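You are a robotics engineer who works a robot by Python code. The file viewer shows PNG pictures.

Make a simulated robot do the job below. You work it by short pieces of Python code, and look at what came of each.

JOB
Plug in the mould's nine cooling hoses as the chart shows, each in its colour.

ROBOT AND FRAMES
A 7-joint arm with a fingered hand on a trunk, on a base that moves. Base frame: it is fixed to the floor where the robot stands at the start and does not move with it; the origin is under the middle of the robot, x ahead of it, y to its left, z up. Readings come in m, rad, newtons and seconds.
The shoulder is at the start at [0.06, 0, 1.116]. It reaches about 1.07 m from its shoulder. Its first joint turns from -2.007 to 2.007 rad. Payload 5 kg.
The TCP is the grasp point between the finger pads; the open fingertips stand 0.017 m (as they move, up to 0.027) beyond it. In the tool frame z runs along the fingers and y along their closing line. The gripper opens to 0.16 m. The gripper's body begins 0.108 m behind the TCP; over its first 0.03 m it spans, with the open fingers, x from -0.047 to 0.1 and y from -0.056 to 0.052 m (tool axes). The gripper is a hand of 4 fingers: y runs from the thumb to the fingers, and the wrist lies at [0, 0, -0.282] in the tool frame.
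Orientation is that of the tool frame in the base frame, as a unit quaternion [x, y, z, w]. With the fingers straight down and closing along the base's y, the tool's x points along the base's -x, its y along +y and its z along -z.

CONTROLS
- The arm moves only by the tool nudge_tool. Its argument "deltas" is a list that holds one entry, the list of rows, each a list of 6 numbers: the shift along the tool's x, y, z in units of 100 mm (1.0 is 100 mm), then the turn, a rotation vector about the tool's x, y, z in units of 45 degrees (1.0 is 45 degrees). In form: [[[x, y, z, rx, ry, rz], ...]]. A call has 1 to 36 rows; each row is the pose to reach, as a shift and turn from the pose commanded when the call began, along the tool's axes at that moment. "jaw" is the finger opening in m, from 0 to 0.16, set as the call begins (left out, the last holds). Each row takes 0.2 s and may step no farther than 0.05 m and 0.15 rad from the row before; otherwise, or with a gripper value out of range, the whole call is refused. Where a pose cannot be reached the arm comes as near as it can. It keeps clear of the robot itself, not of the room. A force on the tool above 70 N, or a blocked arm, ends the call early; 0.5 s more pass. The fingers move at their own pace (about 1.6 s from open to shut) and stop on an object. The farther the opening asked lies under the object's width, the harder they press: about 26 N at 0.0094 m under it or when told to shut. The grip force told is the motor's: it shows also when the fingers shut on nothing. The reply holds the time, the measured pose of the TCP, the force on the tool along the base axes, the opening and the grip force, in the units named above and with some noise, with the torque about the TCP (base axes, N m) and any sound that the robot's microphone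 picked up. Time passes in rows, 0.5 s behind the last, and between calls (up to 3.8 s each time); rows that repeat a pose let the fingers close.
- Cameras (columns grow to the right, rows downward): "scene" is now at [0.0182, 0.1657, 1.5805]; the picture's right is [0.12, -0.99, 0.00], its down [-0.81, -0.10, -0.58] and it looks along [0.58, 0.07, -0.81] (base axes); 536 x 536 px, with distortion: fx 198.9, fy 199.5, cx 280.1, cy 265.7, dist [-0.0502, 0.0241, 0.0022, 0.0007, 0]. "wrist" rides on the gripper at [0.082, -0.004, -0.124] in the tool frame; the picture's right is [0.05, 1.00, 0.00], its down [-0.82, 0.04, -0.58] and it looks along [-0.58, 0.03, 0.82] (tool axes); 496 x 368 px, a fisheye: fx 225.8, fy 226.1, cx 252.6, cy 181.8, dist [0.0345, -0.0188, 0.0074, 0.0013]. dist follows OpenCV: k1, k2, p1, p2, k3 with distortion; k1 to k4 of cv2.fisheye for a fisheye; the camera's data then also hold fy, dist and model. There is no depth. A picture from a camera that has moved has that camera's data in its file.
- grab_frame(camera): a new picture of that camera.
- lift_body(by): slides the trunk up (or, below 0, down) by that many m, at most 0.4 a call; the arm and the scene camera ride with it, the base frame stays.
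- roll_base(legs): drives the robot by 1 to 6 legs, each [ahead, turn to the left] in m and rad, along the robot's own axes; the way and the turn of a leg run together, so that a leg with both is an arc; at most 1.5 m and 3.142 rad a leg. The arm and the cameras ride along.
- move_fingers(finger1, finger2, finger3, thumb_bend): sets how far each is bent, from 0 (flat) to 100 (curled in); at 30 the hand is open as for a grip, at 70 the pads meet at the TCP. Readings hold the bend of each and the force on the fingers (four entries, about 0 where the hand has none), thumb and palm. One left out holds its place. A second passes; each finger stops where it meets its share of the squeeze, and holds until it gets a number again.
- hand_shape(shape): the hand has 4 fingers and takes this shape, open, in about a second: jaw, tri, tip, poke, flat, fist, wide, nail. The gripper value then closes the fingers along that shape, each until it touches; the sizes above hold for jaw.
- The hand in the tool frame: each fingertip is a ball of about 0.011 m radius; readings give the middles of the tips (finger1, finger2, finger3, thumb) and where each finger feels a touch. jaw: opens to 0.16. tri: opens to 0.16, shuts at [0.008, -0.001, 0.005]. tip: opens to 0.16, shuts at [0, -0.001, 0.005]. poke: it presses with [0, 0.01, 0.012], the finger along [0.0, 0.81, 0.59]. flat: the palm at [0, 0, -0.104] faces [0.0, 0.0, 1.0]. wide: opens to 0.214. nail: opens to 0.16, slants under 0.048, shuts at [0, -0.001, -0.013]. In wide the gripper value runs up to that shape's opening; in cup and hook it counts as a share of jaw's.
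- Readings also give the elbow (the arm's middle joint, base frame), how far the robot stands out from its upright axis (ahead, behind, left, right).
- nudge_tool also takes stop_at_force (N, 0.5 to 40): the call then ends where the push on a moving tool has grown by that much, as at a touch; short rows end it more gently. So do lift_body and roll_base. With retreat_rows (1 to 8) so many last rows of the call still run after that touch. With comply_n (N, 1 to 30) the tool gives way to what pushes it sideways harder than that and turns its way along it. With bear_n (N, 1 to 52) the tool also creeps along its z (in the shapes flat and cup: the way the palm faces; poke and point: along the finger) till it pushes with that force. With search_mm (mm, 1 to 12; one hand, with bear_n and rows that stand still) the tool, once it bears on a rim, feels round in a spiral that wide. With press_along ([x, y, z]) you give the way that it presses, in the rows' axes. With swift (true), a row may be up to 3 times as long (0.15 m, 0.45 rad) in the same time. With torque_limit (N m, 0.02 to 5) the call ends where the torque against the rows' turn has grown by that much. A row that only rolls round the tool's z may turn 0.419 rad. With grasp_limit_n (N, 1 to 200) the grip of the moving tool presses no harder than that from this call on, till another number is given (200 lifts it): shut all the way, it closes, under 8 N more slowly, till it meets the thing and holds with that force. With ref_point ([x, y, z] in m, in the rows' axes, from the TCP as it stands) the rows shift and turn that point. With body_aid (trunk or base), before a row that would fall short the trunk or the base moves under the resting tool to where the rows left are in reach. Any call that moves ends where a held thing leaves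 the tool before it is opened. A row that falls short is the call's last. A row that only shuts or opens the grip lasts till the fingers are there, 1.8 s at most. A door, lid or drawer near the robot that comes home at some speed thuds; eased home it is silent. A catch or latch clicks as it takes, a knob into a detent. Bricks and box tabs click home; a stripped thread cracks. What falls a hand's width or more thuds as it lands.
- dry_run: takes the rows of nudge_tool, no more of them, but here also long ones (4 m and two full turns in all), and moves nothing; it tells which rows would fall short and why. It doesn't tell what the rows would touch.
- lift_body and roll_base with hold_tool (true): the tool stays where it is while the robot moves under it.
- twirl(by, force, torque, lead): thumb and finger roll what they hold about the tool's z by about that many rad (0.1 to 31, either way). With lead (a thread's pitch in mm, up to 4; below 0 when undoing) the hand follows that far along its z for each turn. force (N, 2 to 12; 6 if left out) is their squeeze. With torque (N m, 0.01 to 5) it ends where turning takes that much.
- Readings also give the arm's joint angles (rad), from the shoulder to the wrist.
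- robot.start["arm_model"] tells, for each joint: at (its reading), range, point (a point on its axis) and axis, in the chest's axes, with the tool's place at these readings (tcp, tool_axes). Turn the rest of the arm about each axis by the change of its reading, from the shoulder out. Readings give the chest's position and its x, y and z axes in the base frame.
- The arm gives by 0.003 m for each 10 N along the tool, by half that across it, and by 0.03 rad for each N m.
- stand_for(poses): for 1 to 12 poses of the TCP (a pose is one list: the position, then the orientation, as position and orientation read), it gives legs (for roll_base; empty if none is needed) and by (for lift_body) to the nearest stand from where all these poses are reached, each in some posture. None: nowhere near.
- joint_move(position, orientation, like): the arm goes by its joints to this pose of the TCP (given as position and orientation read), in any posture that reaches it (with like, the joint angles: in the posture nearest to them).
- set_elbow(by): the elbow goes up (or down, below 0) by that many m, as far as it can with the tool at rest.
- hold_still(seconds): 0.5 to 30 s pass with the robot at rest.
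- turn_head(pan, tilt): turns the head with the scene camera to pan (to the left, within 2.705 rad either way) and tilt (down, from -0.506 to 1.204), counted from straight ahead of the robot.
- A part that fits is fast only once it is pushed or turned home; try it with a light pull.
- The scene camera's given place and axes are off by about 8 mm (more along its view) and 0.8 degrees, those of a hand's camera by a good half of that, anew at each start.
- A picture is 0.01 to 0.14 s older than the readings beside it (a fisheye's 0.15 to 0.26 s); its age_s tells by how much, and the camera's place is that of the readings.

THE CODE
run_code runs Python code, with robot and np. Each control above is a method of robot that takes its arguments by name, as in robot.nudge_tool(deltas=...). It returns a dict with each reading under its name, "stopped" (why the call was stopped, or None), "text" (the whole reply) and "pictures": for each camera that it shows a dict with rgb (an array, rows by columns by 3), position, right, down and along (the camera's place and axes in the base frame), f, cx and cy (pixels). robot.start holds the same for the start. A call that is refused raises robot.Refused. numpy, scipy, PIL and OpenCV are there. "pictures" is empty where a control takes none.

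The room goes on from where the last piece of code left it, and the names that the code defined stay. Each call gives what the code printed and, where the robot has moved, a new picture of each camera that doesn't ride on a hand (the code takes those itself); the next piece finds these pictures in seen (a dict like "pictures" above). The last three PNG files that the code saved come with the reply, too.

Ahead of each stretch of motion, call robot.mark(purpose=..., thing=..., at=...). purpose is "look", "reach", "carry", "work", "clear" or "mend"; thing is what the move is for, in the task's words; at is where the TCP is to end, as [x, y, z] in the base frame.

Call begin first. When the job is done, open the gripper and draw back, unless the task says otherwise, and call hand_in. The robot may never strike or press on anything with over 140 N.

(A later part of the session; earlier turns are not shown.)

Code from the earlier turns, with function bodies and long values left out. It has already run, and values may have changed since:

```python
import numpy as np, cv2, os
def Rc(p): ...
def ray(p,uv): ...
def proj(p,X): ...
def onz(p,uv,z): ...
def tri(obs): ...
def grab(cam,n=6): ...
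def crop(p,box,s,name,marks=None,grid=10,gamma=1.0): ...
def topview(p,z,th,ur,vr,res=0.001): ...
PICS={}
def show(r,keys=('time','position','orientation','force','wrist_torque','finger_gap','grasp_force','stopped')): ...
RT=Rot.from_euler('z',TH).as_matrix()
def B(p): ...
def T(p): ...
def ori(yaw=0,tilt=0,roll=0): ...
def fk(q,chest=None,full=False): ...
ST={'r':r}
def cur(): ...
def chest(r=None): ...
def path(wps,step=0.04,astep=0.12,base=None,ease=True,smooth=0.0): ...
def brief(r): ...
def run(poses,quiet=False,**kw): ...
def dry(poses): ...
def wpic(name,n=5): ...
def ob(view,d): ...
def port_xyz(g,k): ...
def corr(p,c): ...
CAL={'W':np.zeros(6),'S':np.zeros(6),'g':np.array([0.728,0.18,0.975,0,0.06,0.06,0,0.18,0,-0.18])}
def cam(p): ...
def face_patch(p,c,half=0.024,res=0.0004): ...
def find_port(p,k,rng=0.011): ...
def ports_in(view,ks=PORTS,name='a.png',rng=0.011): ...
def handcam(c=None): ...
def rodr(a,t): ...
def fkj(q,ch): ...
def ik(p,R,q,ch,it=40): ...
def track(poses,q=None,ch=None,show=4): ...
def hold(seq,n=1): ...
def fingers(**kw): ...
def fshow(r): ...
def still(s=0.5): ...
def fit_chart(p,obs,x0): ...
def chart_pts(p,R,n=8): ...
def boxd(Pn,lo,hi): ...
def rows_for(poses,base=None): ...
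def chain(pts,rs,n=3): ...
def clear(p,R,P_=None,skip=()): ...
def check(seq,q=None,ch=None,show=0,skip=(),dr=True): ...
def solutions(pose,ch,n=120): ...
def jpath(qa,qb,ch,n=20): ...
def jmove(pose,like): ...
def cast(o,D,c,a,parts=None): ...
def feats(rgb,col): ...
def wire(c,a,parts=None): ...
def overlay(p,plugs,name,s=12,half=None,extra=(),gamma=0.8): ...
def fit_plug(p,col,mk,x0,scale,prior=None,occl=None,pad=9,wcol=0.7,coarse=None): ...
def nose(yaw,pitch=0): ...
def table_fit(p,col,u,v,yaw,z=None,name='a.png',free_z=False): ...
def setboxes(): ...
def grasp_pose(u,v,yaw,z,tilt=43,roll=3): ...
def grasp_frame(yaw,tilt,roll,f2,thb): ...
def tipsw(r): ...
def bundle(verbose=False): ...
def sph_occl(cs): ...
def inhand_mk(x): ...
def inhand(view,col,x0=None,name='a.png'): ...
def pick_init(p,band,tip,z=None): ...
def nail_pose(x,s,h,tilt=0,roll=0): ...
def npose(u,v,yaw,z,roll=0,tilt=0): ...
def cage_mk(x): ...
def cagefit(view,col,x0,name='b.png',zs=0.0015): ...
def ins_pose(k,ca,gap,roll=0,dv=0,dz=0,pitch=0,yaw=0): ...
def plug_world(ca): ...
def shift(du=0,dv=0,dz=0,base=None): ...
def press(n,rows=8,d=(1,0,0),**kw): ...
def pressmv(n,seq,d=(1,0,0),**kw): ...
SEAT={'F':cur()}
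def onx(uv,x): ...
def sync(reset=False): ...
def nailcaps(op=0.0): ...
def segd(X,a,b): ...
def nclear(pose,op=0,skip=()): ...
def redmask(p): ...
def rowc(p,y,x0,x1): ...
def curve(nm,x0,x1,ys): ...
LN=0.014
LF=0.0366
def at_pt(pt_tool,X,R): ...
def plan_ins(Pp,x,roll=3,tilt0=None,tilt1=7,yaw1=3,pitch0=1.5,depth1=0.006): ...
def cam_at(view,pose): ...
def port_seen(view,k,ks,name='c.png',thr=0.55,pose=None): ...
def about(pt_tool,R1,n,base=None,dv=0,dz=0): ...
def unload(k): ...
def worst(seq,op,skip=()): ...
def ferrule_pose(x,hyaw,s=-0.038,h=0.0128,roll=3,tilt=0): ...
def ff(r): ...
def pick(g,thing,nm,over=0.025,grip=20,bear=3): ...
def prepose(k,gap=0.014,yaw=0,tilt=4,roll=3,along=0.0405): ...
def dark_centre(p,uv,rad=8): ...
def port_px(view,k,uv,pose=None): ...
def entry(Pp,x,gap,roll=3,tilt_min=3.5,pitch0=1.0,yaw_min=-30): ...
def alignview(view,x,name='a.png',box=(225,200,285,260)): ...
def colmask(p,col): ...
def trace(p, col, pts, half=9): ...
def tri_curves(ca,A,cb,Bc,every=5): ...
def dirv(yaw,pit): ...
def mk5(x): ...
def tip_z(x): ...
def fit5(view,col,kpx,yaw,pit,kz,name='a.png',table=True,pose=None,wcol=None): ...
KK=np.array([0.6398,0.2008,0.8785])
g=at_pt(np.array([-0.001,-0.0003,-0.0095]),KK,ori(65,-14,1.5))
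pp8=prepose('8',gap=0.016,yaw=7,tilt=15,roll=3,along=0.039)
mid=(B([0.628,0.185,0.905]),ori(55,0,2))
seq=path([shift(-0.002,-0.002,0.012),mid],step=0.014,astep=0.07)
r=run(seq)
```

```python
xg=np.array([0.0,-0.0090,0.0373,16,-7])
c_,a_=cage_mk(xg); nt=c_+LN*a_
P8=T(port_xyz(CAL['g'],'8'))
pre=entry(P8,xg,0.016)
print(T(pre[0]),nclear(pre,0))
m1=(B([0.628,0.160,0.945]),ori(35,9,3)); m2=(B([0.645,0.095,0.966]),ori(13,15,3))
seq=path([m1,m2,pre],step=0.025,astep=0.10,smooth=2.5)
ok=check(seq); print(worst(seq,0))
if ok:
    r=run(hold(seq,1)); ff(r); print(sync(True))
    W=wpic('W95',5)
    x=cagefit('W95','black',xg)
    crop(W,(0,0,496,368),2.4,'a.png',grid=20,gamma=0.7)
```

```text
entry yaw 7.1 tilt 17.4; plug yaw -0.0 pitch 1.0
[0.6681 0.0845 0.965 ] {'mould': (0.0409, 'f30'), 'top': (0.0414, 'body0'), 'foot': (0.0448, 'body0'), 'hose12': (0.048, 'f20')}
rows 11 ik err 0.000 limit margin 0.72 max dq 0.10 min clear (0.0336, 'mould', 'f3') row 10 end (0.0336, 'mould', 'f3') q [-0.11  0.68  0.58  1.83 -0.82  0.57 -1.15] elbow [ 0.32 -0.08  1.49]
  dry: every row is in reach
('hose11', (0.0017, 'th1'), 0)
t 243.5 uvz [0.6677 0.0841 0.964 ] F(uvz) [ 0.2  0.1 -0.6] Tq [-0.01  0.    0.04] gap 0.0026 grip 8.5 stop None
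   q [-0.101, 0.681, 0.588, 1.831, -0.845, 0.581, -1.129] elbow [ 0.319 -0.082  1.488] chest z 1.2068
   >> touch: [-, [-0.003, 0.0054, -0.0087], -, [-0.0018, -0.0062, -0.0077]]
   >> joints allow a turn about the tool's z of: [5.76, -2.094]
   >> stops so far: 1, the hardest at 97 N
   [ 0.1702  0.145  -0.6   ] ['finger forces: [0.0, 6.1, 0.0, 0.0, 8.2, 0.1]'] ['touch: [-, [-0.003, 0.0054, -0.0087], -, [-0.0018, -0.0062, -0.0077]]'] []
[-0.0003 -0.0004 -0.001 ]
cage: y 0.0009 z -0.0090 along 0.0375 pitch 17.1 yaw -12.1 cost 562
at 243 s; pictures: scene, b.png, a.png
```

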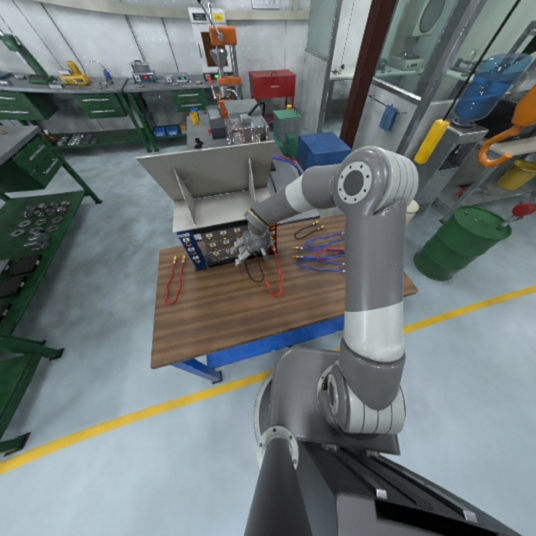

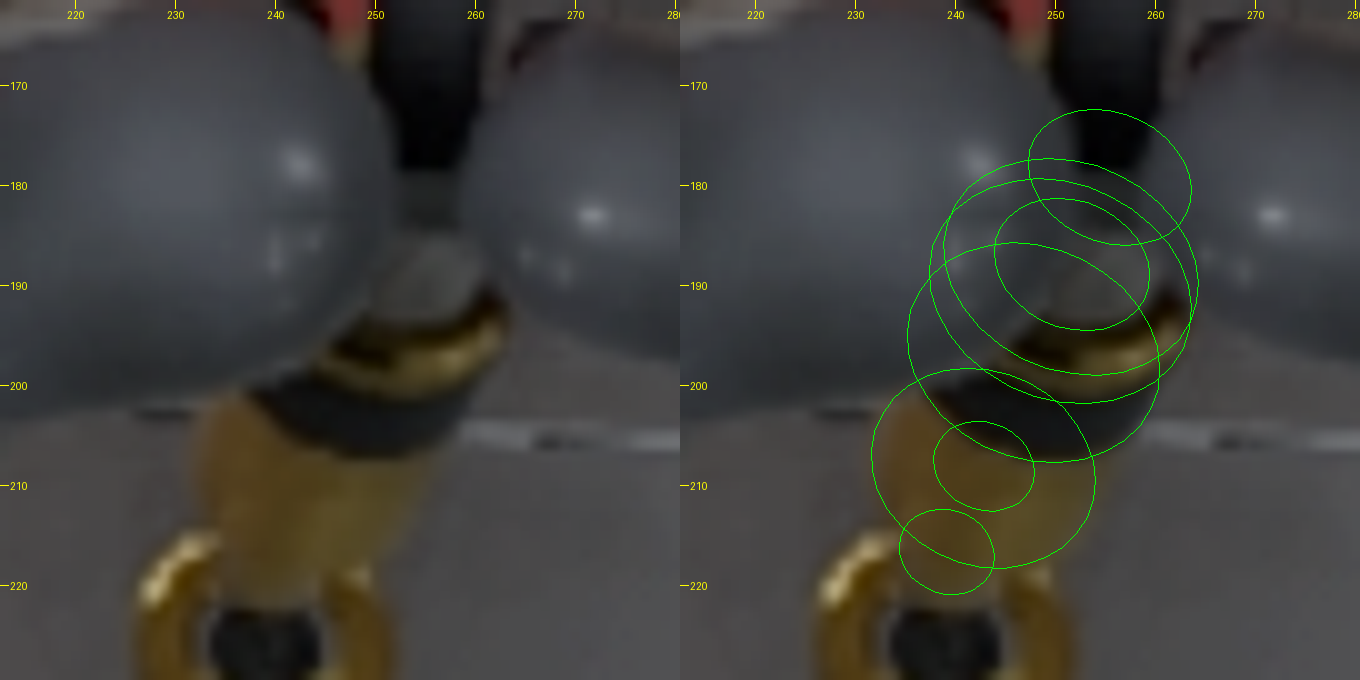

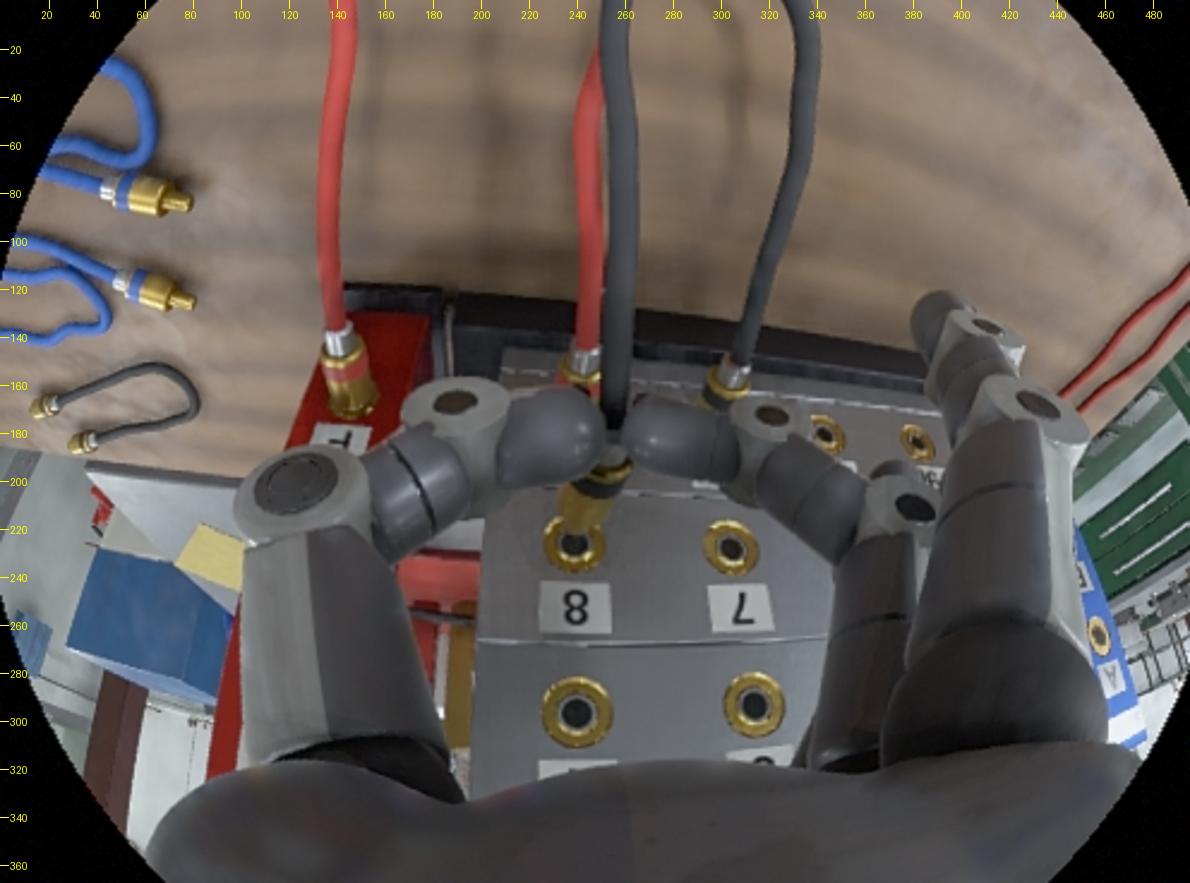

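```python
Ps=port_seen('W95','8',['7','4','3','8'])
print(P8,Ps)
c=cam_at('W95',ST['cmd'])
print('px model',proj(c,B(P8)),'seen',proj(c,B(Ps)))
crop(PICS['W95'],(218,200,268,246),20,'a.png',grid=2,gamma=0.55,marks=[proj(c,B(Ps))])
crop(PICS['W95'],(284,206,324,246),20,'b.png',grid=2,gamma=0.55)
```

```text
port 7 score 0.75 off [-0.0022 -0.0025]
  port 4 score 0.70 off [-0.0022 -0.0018]
  port 3 score 0.76 off [-0.0022 -0.0017]
  port 8 score 0.65 off [-0.0022 -0.001 ]
[0.7327 0.0837 0.9745] [0.7327 0.0815 0.9732]
px model [241.784  228.0555] seen [239.2489 226.591 ]
at 243 s; pictures: c.png, a.png, b.png
```

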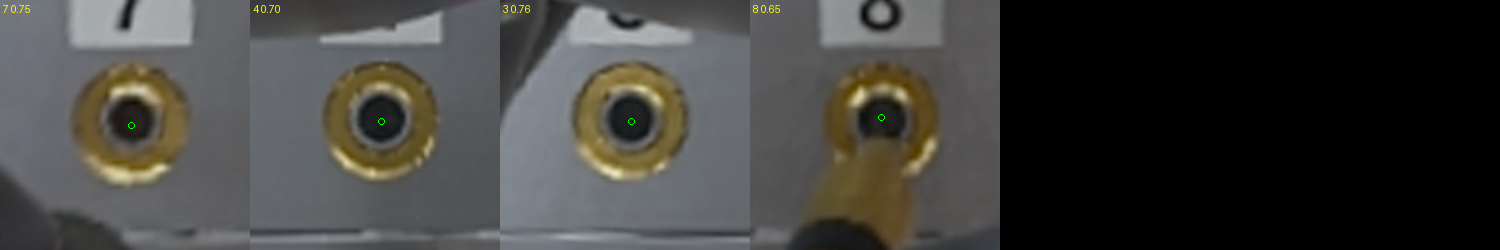

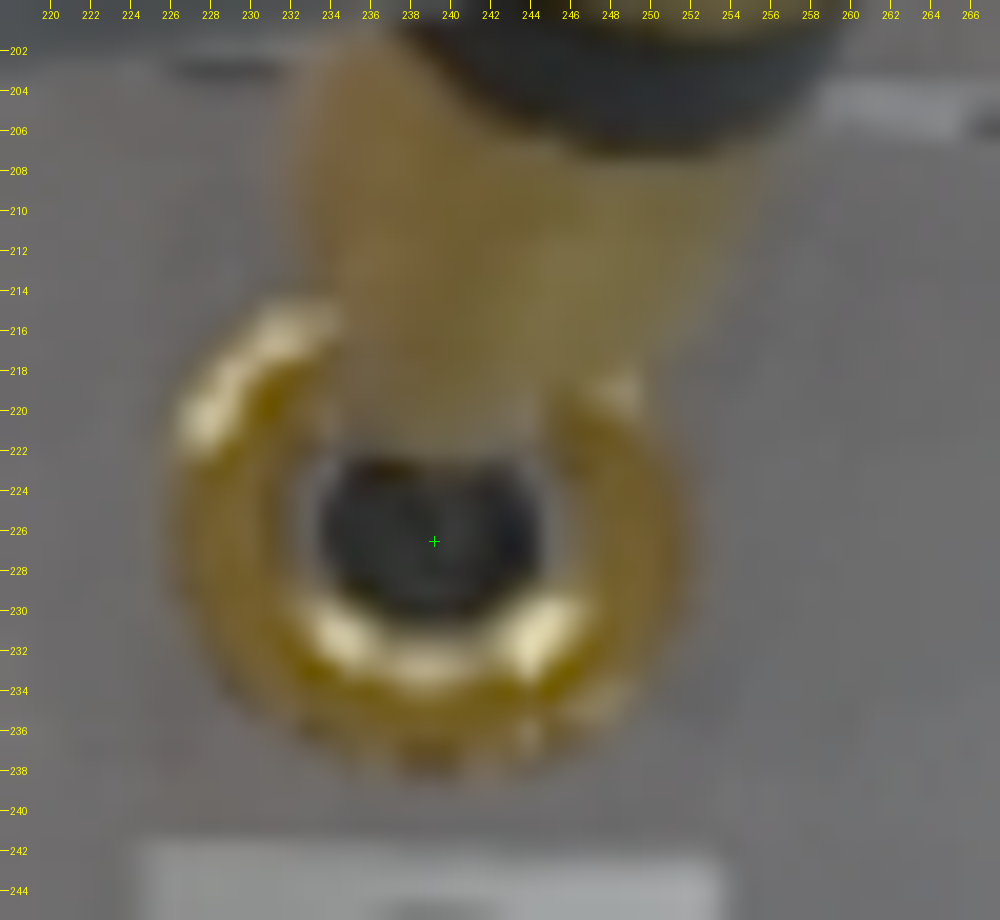

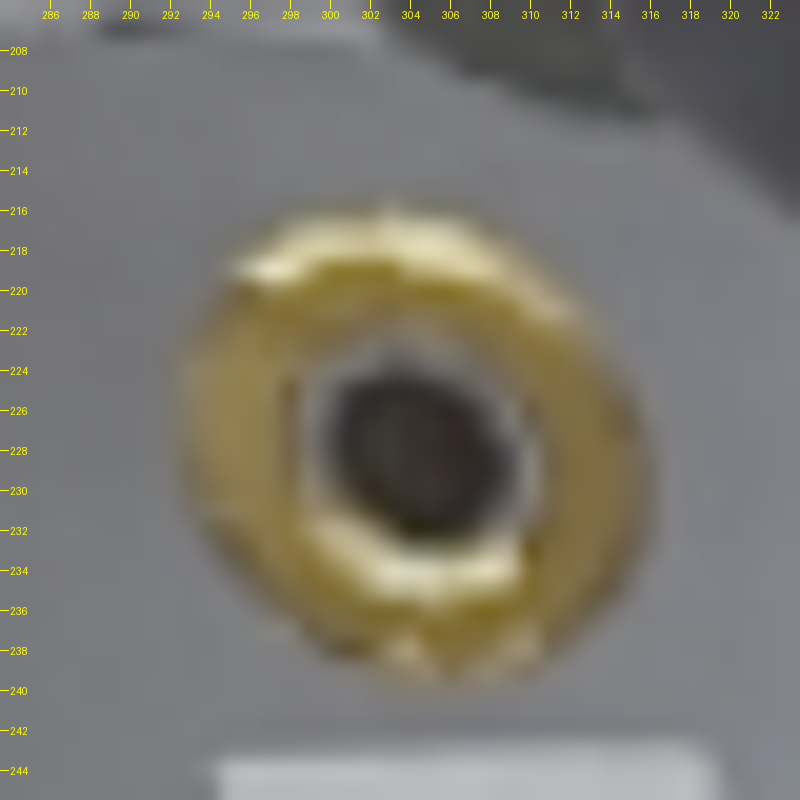

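```python
def los(view,k,tpx,ppx,x,roll=3,tilt_min=3.5,yaw_min=-30,pitch0=1.0,R0=None,pose=None):
    Hc=handcam(); c,a=cage_mk(x); o=np.array(Hc['position']); dist=np.linalg.norm(c+LN*a-o)
    dr=ray(Hc,np.array(tpx,float)); nt=o+dr*dist
    Pp=port_px(view,k,ppx,pose)
    if R0 is None: R0=entry(Pp,x,0,roll=roll,tilt_min=tilt_min,pitch0=pitch0,yaw_min=yaw_min)[1]
    d=RT.T@R0@dr; p_,R_=pose or ST['cmd']
    print('port',Pp,'tip now',T(p_+R_@nt),'ray',d.round(2))
    return dict(nt=nt,Pp=Pp,R=R0,d=d,a=a,fe=nt-(LN+LF)*a,at=lambda s,du=0: at_pt(nt,Pp+d*s/d[0]+np.array([du,0,0]),R0))
xg=np.array([0.0005,-0.0090,0.0378,16.5,-11.5])
L=los('W95','8',(239.6,218.2),(239.0,226.2),xg)
seq=path([L['at'](-0.008)],step=0.008,astep=0.05)+[L['at'](s) for s in (-0.005,-0.003,-0.001,0.0005)]+[L['at'](0.0008,0.002),L['at'](0.0008,0.004),L['at'](0.0008,0.006)]
print(nclear(seq[-1],0))
robot.mark(purpose='work',thing='push the black plug into port 8',at=[float(x) for x in L['at'](0,0.014)[0]])
r=run(seq,stop_at_force=6); ff(r)
print('tip',T(cur()[0]+cur()[1]@L['nt'])-L['Pp'])
W=wpic('W96',4)
crop(W,(215,170,285,245),13,'a.png',grid=5,gamma=0.55)
```

```text
entry yaw 11.6 tilt 18.1; plug yaw -0.0 pitch 1.0
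port [0.7327 0.0813 0.9728] tip now [0.717  0.08   0.9733] ray [ 0.87  0.18 -0.46]
{'top': (0.0175, 'body0'), 'foot': (0.0228, 'body0'), 'mould': (0.0273, 'f30'), 'red': (0.0326, 'th2')}
   (ended 0.0081 m, 0.004 rad off the last row)
t 245.9 uvz [0.6823 0.0821 0.9636] F(uvz) [-2.  -0.4 -0.8] Tq [-0.04 -0.02  0.02] gap 0.0017 grip 20.1 stop stopped in row 10: the force on the tool changed by as much as was asked; the commanded pose now lies on the row's line, as far along as the tool got
   q [-0.052, 0.723, 0.632, 1.792, -0.841, 0.579, -1.246] elbow [ 0.326 -0.097  1.475] chest z 1.2068
   >> touch: [-, [-0.0038, 0.0054, -0.0106], -, [-0.0033, -0.0054, -0.0084]]
   >> joints allow a turn about the tool's z of: [5.934, -1.92]
   >> stops so far: 1, the hardest at 97 N
   >> stopped in row 10: the force on the tool changed by as much as was asked; the commanded pose now lies on the row's line, as far along as the tool got
   [-2.0337 -0.4404 -0.8   ] ['finger forces: [0.0, 11.6, 0.0, 0.1, 15.4, 0.0]'] ['touch: [-, [-0.0038, 0.0054, -0.0106], -, [-0.0033, -0.0054, -0.0084]]'] []
tip [-0.0012  0.0006  0.001 ]
at 246 s; pictures: scene, a.png
```

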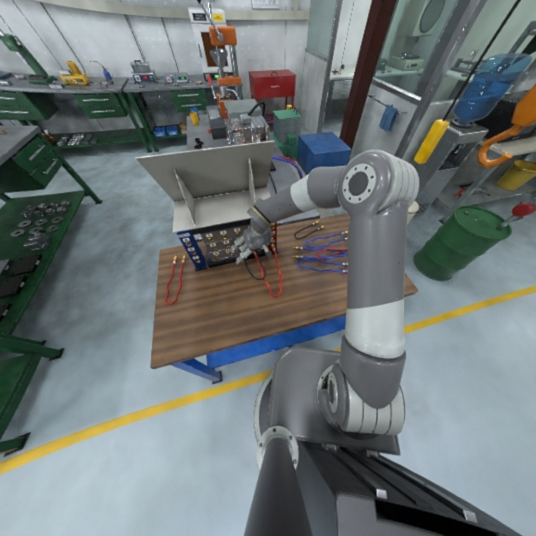

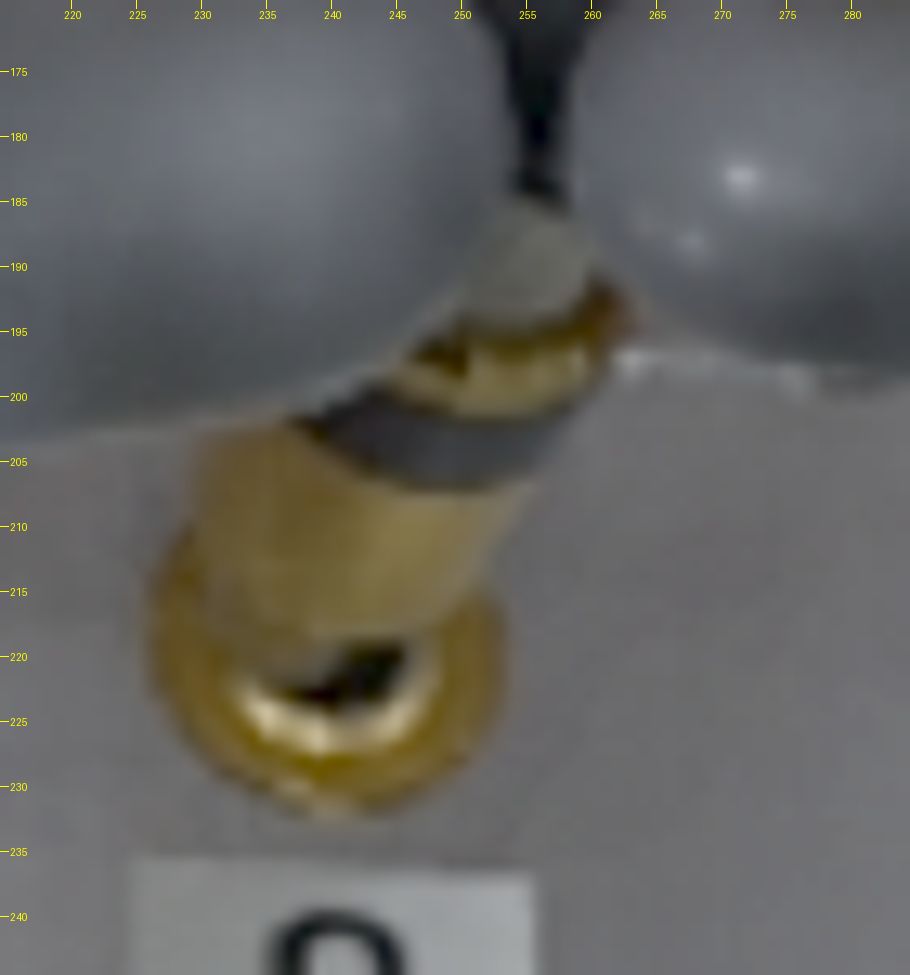

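```python
ST['cmd']=cur()
xg=np.array([0.0005,-0.0090,0.0388,16.5,-14])
L=los('W96','8',(236.3,217.3),(240.0,219.0),xg,R0=ori(13,18,3))
seq=[shift(-0.002,0,0),shift(-0.004,0,0.001),L['at'](-0.004)]
robot.mark(purpose='mend',thing='line the black plug up with port 8',at=[float(x) for x in seq[-1][0]])
r=run(seq); ff(r)
W=wpic('W97',4)
crop(W,(215,190,270,240),18,'a.png',grid=2,gamma=0.55)
```

```text
port [0.7327 0.0824 0.9739] tip now [0.7322 0.0793 0.9729] ray [ 0.87  0.18 -0.46]
t 246.9 uvz [0.6802 0.0832 0.9686] F(uvz) [-0.7 -0.  -0.5] Tq [ 0.02 -0.01 -0.01] gap 0.0016 grip 20.4 stop None
   q [-0.038, 0.719, 0.651, 1.794, -0.84, 0.597, -1.285] elbow [ 0.323 -0.098  1.48 ] chest z 1.2068
   >> touch: [-, [-0.0046, 0.0049, -0.0096], -, [-0.0031, -0.0066, -0.0079]]
   >> joints allow a turn about the tool's z of: [5.934, -1.92]
   >> stops so far: 1, the hardest at 97 N
   [-0.6695 -0.0417 -0.5   ] ['finger forces: [0.1, 10.5, 0.0, 0.0, 13.5, 0.0]'] ['touch: [-, [-0.0046, 0.0049, -0.0096], -, [-0.0031, -0.0066, -0.0079]]'] []
at 247 s; pictures: scene, a.png
```

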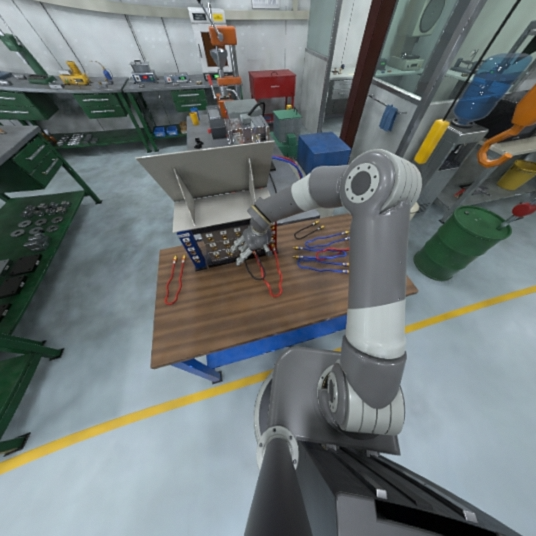

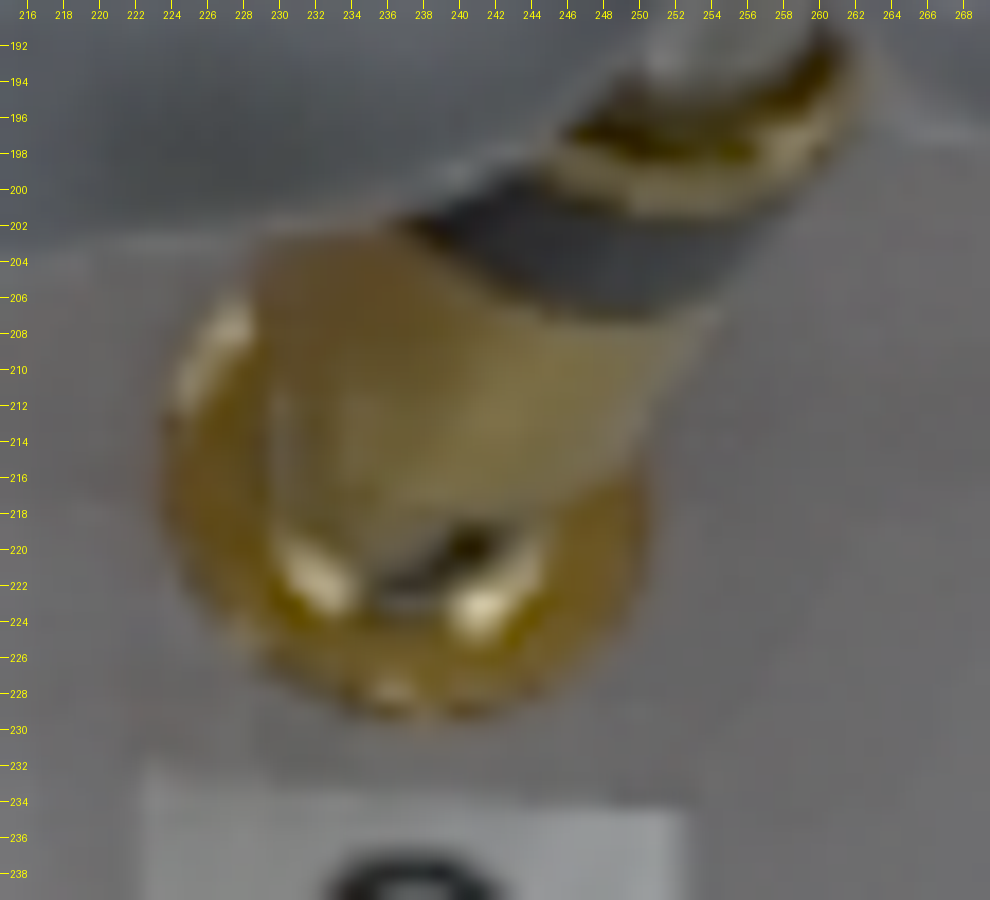

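```python
xg=np.array([0.0005,-0.0090,0.0392,17,-16])
L=los('W97','8',(234.5,216.7),(237.2,217.0),xg,R0=ST['cmd'][1])
seq=[L['at'](s) for s in (-0.003,-0.001,0.0005)]+[L['at'](0.0008,0.002),L['at'](0.0008,0.004),L['at'](0.0008,0.006)]
robot.mark(purpose='work',thing='push the black plug into port 8',at=[float(x) for x in L['at'](0,0.014)[0]])
r=run(seq,stop_at_force=7); ff(r)
print('tip',T(cur()[0]+cur()[1]@L['nt'])-L['Pp'])
W=wpic('W98',4)
crop(W,(215,190,270,240),18,'a.png',grid=2,gamma=0.55)
```

```text
port [0.7327 0.0832 0.9735] tip now [0.729  0.0801 0.9754] ray [ 0.87  0.18 -0.46]
t 248.6 uvz [0.6884 0.0853 0.9652] F(uvz) [-6.7 -0.1 -0.7] Tq [ 0.01 -0.07 -0.03] gap 0.0016 grip 19.8 stop None
   q [-0.052, 0.742, 0.642, 1.763, -0.843, 0.611, -1.292] elbow [ 0.329 -0.101  1.471] chest z 1.2072
   >> touch: [-, [-0.0046, 0.0043, -0.0104], -, [-0.0043, -0.0058, -0.0086]]
   >> joints allow a turn about the tool's z of: [5.934, -1.92]
   >> stops so far: 1, the hardest at 97 N
   [-6.6701 -0.1019 -0.7   ] ['finger forces: [0.0, 13.5, 0.1, 0.0, 15.8, 0.0]'] ['touch: [-, [-0.0046, 0.0043, -0.0104], -, [-0.0043, -0.0058, -0.0086]]'] []
tip [ 0.0058 -0.0009  0.0001]
at 249 s; pictures: scene, a.png
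```

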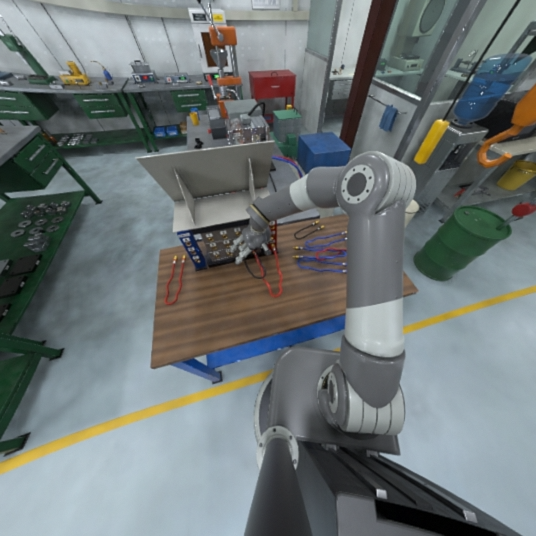

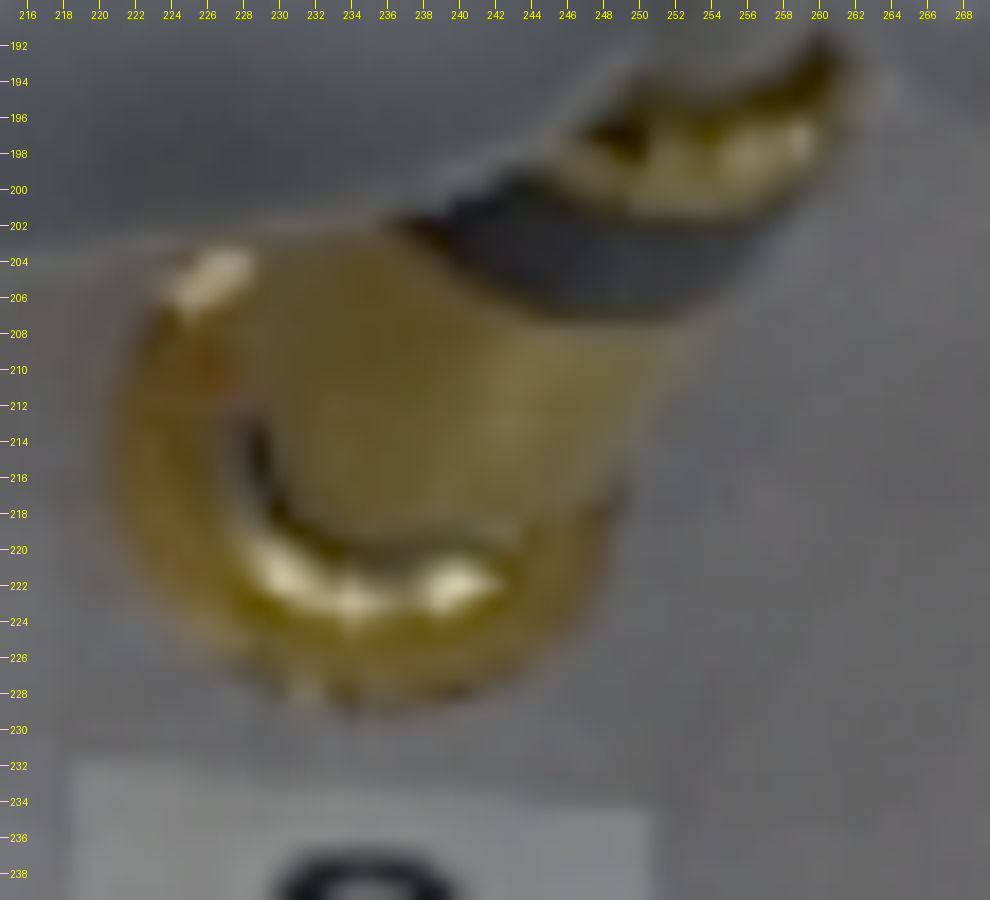

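```python
ST['cmd']=cur()
fe=np.array([-0.003,-0.0003,-0.0082])
X=T(cur()[0]+cur()[1]@fe); print(X, L['Pp'])
dv=(L['Pp'][1]-X[1])*0.7; dz=(L['Pp'][2]-X[2])*0.7
seq=hold(about(fe,ori(5,13,3),3,dv=dv,dz=dz),4)
print(dv,dz,nclear(shift(0.009,0,0,base=seq[-1]),0))
r=pressmv(22,seq,grasp_limit_n=22); ff(r)
print('fe',T(cur()[0]+cur()[1]@fe)-L['Pp'])
W=wpic('W99',3)
crop(W,(205,160,295,250),11,'a.png',grid=5,gamma=0.55)
```

```text
[0.6889 0.0847 0.9739] [0.7327 0.0832 0.9735]
-0.0010339000700212652 -0.00028409233956522284 {'top': (0.0046, 'body0'), 'mould': (0.0077, 'f30'), 'foot': (0.0083, 'body0'), 'chart': (0.0189, 'body0')}
   (ended 0.0035 m, 0.006 rad off the last row)
t 250.1 uvz [0.6909 0.0857 0.965 ] F(uvz) [-19.7   1.9   1.1] Tq [ 0.02 -0.23  0.02] gap 0.0017 grip 22.4 stop None
   q [-0.113, 0.773, 0.609, 1.663, -0.82, 0.764, -1.253] elbow [ 0.342 -0.084  1.46 ] chest z 1.2072
   >> touch: [-, [-0.0021, 0.0049, -0.0099], -, [-0.0024, -0.0046, -0.0108]]
   >> joints allow a turn about the tool's z of: [5.76, -1.92]
   >> stops so far: 1, the hardest at 97 N
   [-20.5035   1.8591   1.4   ] ['finger forces: [0.0, 24.1, 0.0, 0.0, 17.4, 0.1]'] ['touch: [-, [-0.0021, 0.0049, -0.0099], -, [-0.0024, -0.0046, -0.0108]]'] []
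fe [-0.0407  0.0018  0.0001]
at 250 s; pictures: scene, a.png
```

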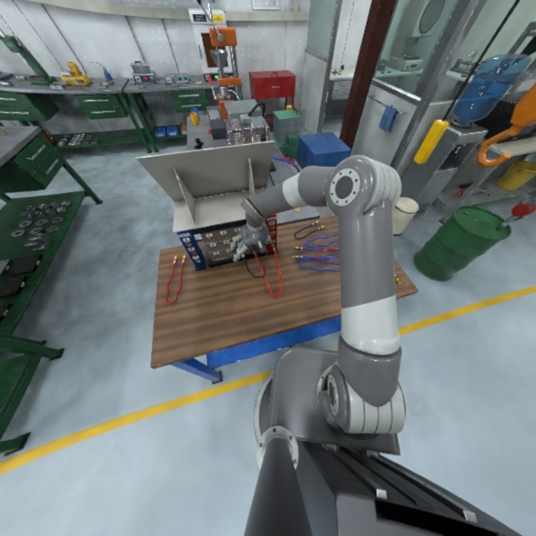

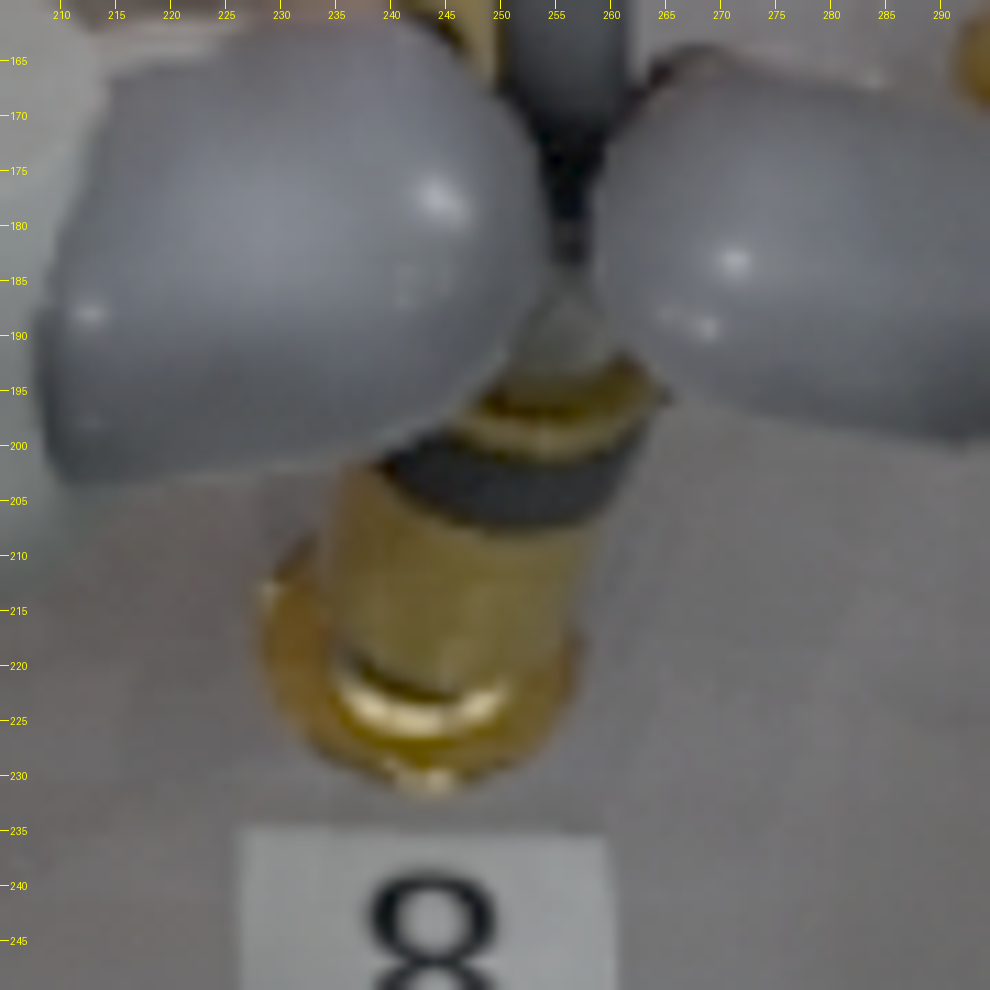

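```python
seq=hold(about(fe,ori(4,13,3),2,dv=-0.0022),5)
r=pressmv(26,seq,grasp_limit_n=25); ff(r)
print('fe',T(cur()[0]+cur()[1]@fe)-L['Pp'])
W=wpic('W100',3)
crop(W,(205,160,295,250),11,'a.png',grid=5,gamma=0.55)
```

```text
(ended 0.0060 m, 0.005 rad off the last row)
t 251.8 uvz [0.6967 0.0838 0.9663] F(uvz) [-19.9   2.1   2.7] Tq [-0.02 -0.2   0.04] gap 0.002 grip 25.1 stop None
   q [-0.124, 0.778, 0.597, 1.646, -0.826, 0.768, -1.237] elbow [ 0.347 -0.081  1.459] chest z 1.2072
   >> touch: [-, [-0.0003, 0.0045, -0.0099], -, [-0.0008, -0.0044, -0.01]]
   >> joints allow a turn about the tool's z of: [5.76, -1.92]
   >> heard: snap
   >> stops so far: 1, the hardest at 97 N
   [-24.6239   1.1095   2.9   ] ['finger forces: [0.0, 27.3, 0.0, 0.0, 23.0, 0.1]'] ['touch: [-, [-0.0003, 0.0045, -0.0099], -, [-0.0008, -0.0044, -0.01]]'] ['heard: snap']
fe [-0.0349 -0.      0.0015]
at 252 s; pictures: scene, a.png
```

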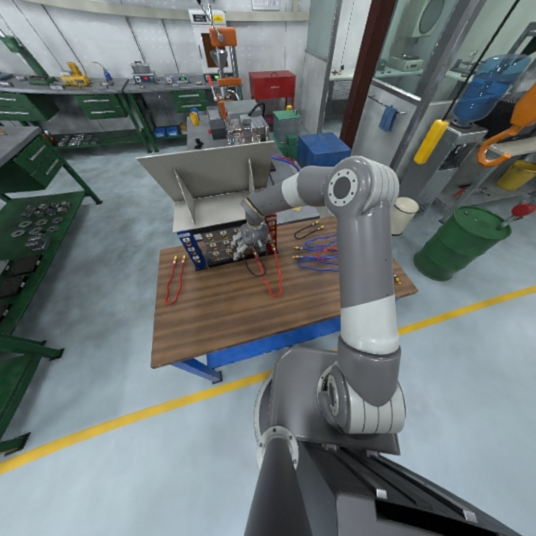

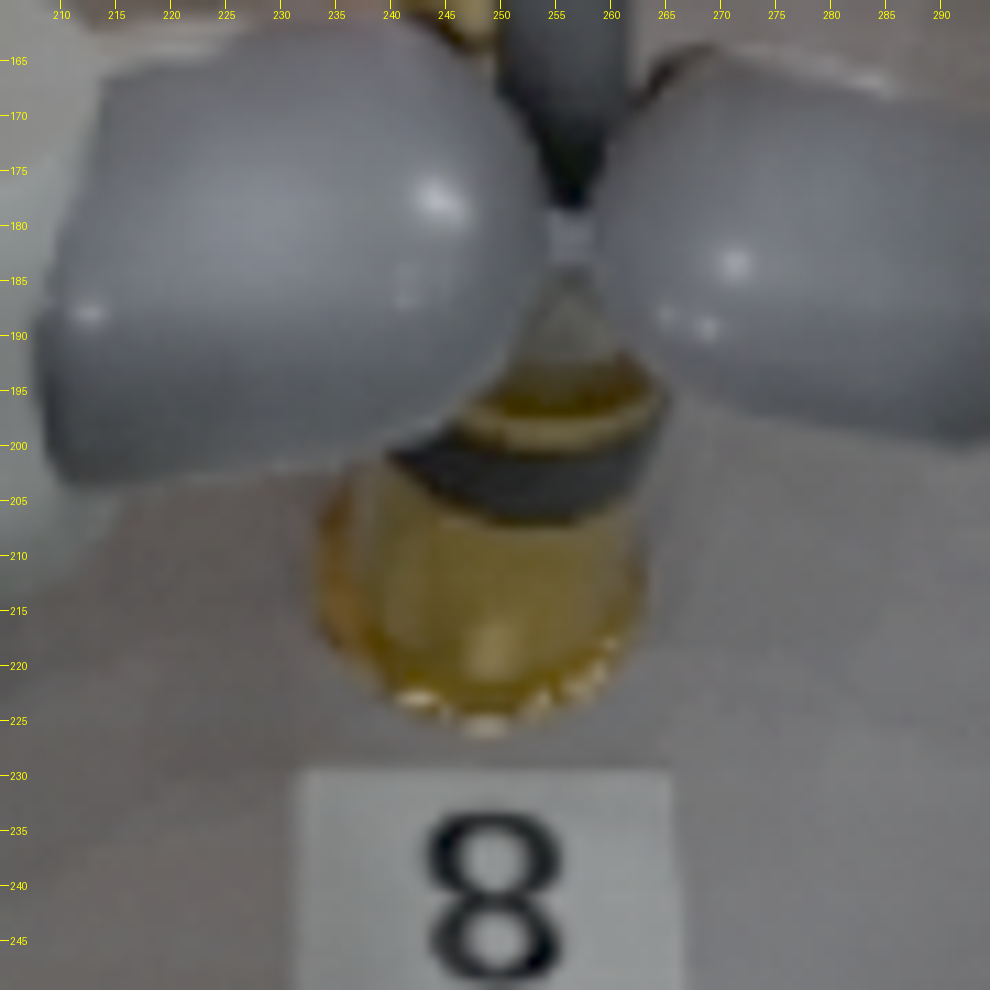

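```python
SEAT['8']=cur()
F=-(RT.T@np.array(ST['r']['force']))[0]; d=0.00051*(F+3.0)
robot.mark(purpose='work',thing='light pull on the plug in port 8',at=[float(x) for x in shift(-0.002,0,0)[0]])
r=run([shift(-d*0.4),shift(-d*0.8),shift(-d)],grasp_limit_n=10); ff(r)
print('fe',T(cur()[0]+cur()[1]@fe)-L['Pp'], r['fingertips'])
W=wpic('W101',3)
crop(W,(205,160,295,250),8,'a.png',grid=5,gamma=0.55)
```

```text
t 252.9 uvz [0.694  0.0826 0.9667] F(uvz) [2.7 2.  3.1] Tq [-0.   -0.01  0.02] gap 0.0021 grip 10.6 stop None
   q [-0.119, 0.759, 0.597, 1.674, -0.824, 0.747, -1.223] elbow [ 0.34  -0.083  1.465] chest z 1.2076
   >> touch: [-, [-0.0027, 0.0046, -0.0089], -, [-0.0031, -0.0054, -0.0099]]
   >> joints allow a turn about the tool's z of: [5.76, -1.92]
   >> stops so far: 1, the hardest at 97 N
   [2.698  2.0052 3.1   ] ['finger forces: [0.0, 8.5, 0.1, 0.1, 6.9, 0.0]'] ['touch: [-, [-0.0027, 0.0046, -0.0089], -, [-0.0031, -0.0054, -0.0099]]'] []
fe [-0.0376 -0.0013  0.0019] [[0.03, 0.0944, 0.005], [0.0003, 0.0121, -0.0113], [-0.0303, 0.0943, 0.0036], [-0.0003, -0.014, -0.0126]]
at 253 s; pictures: scene, a.png
```

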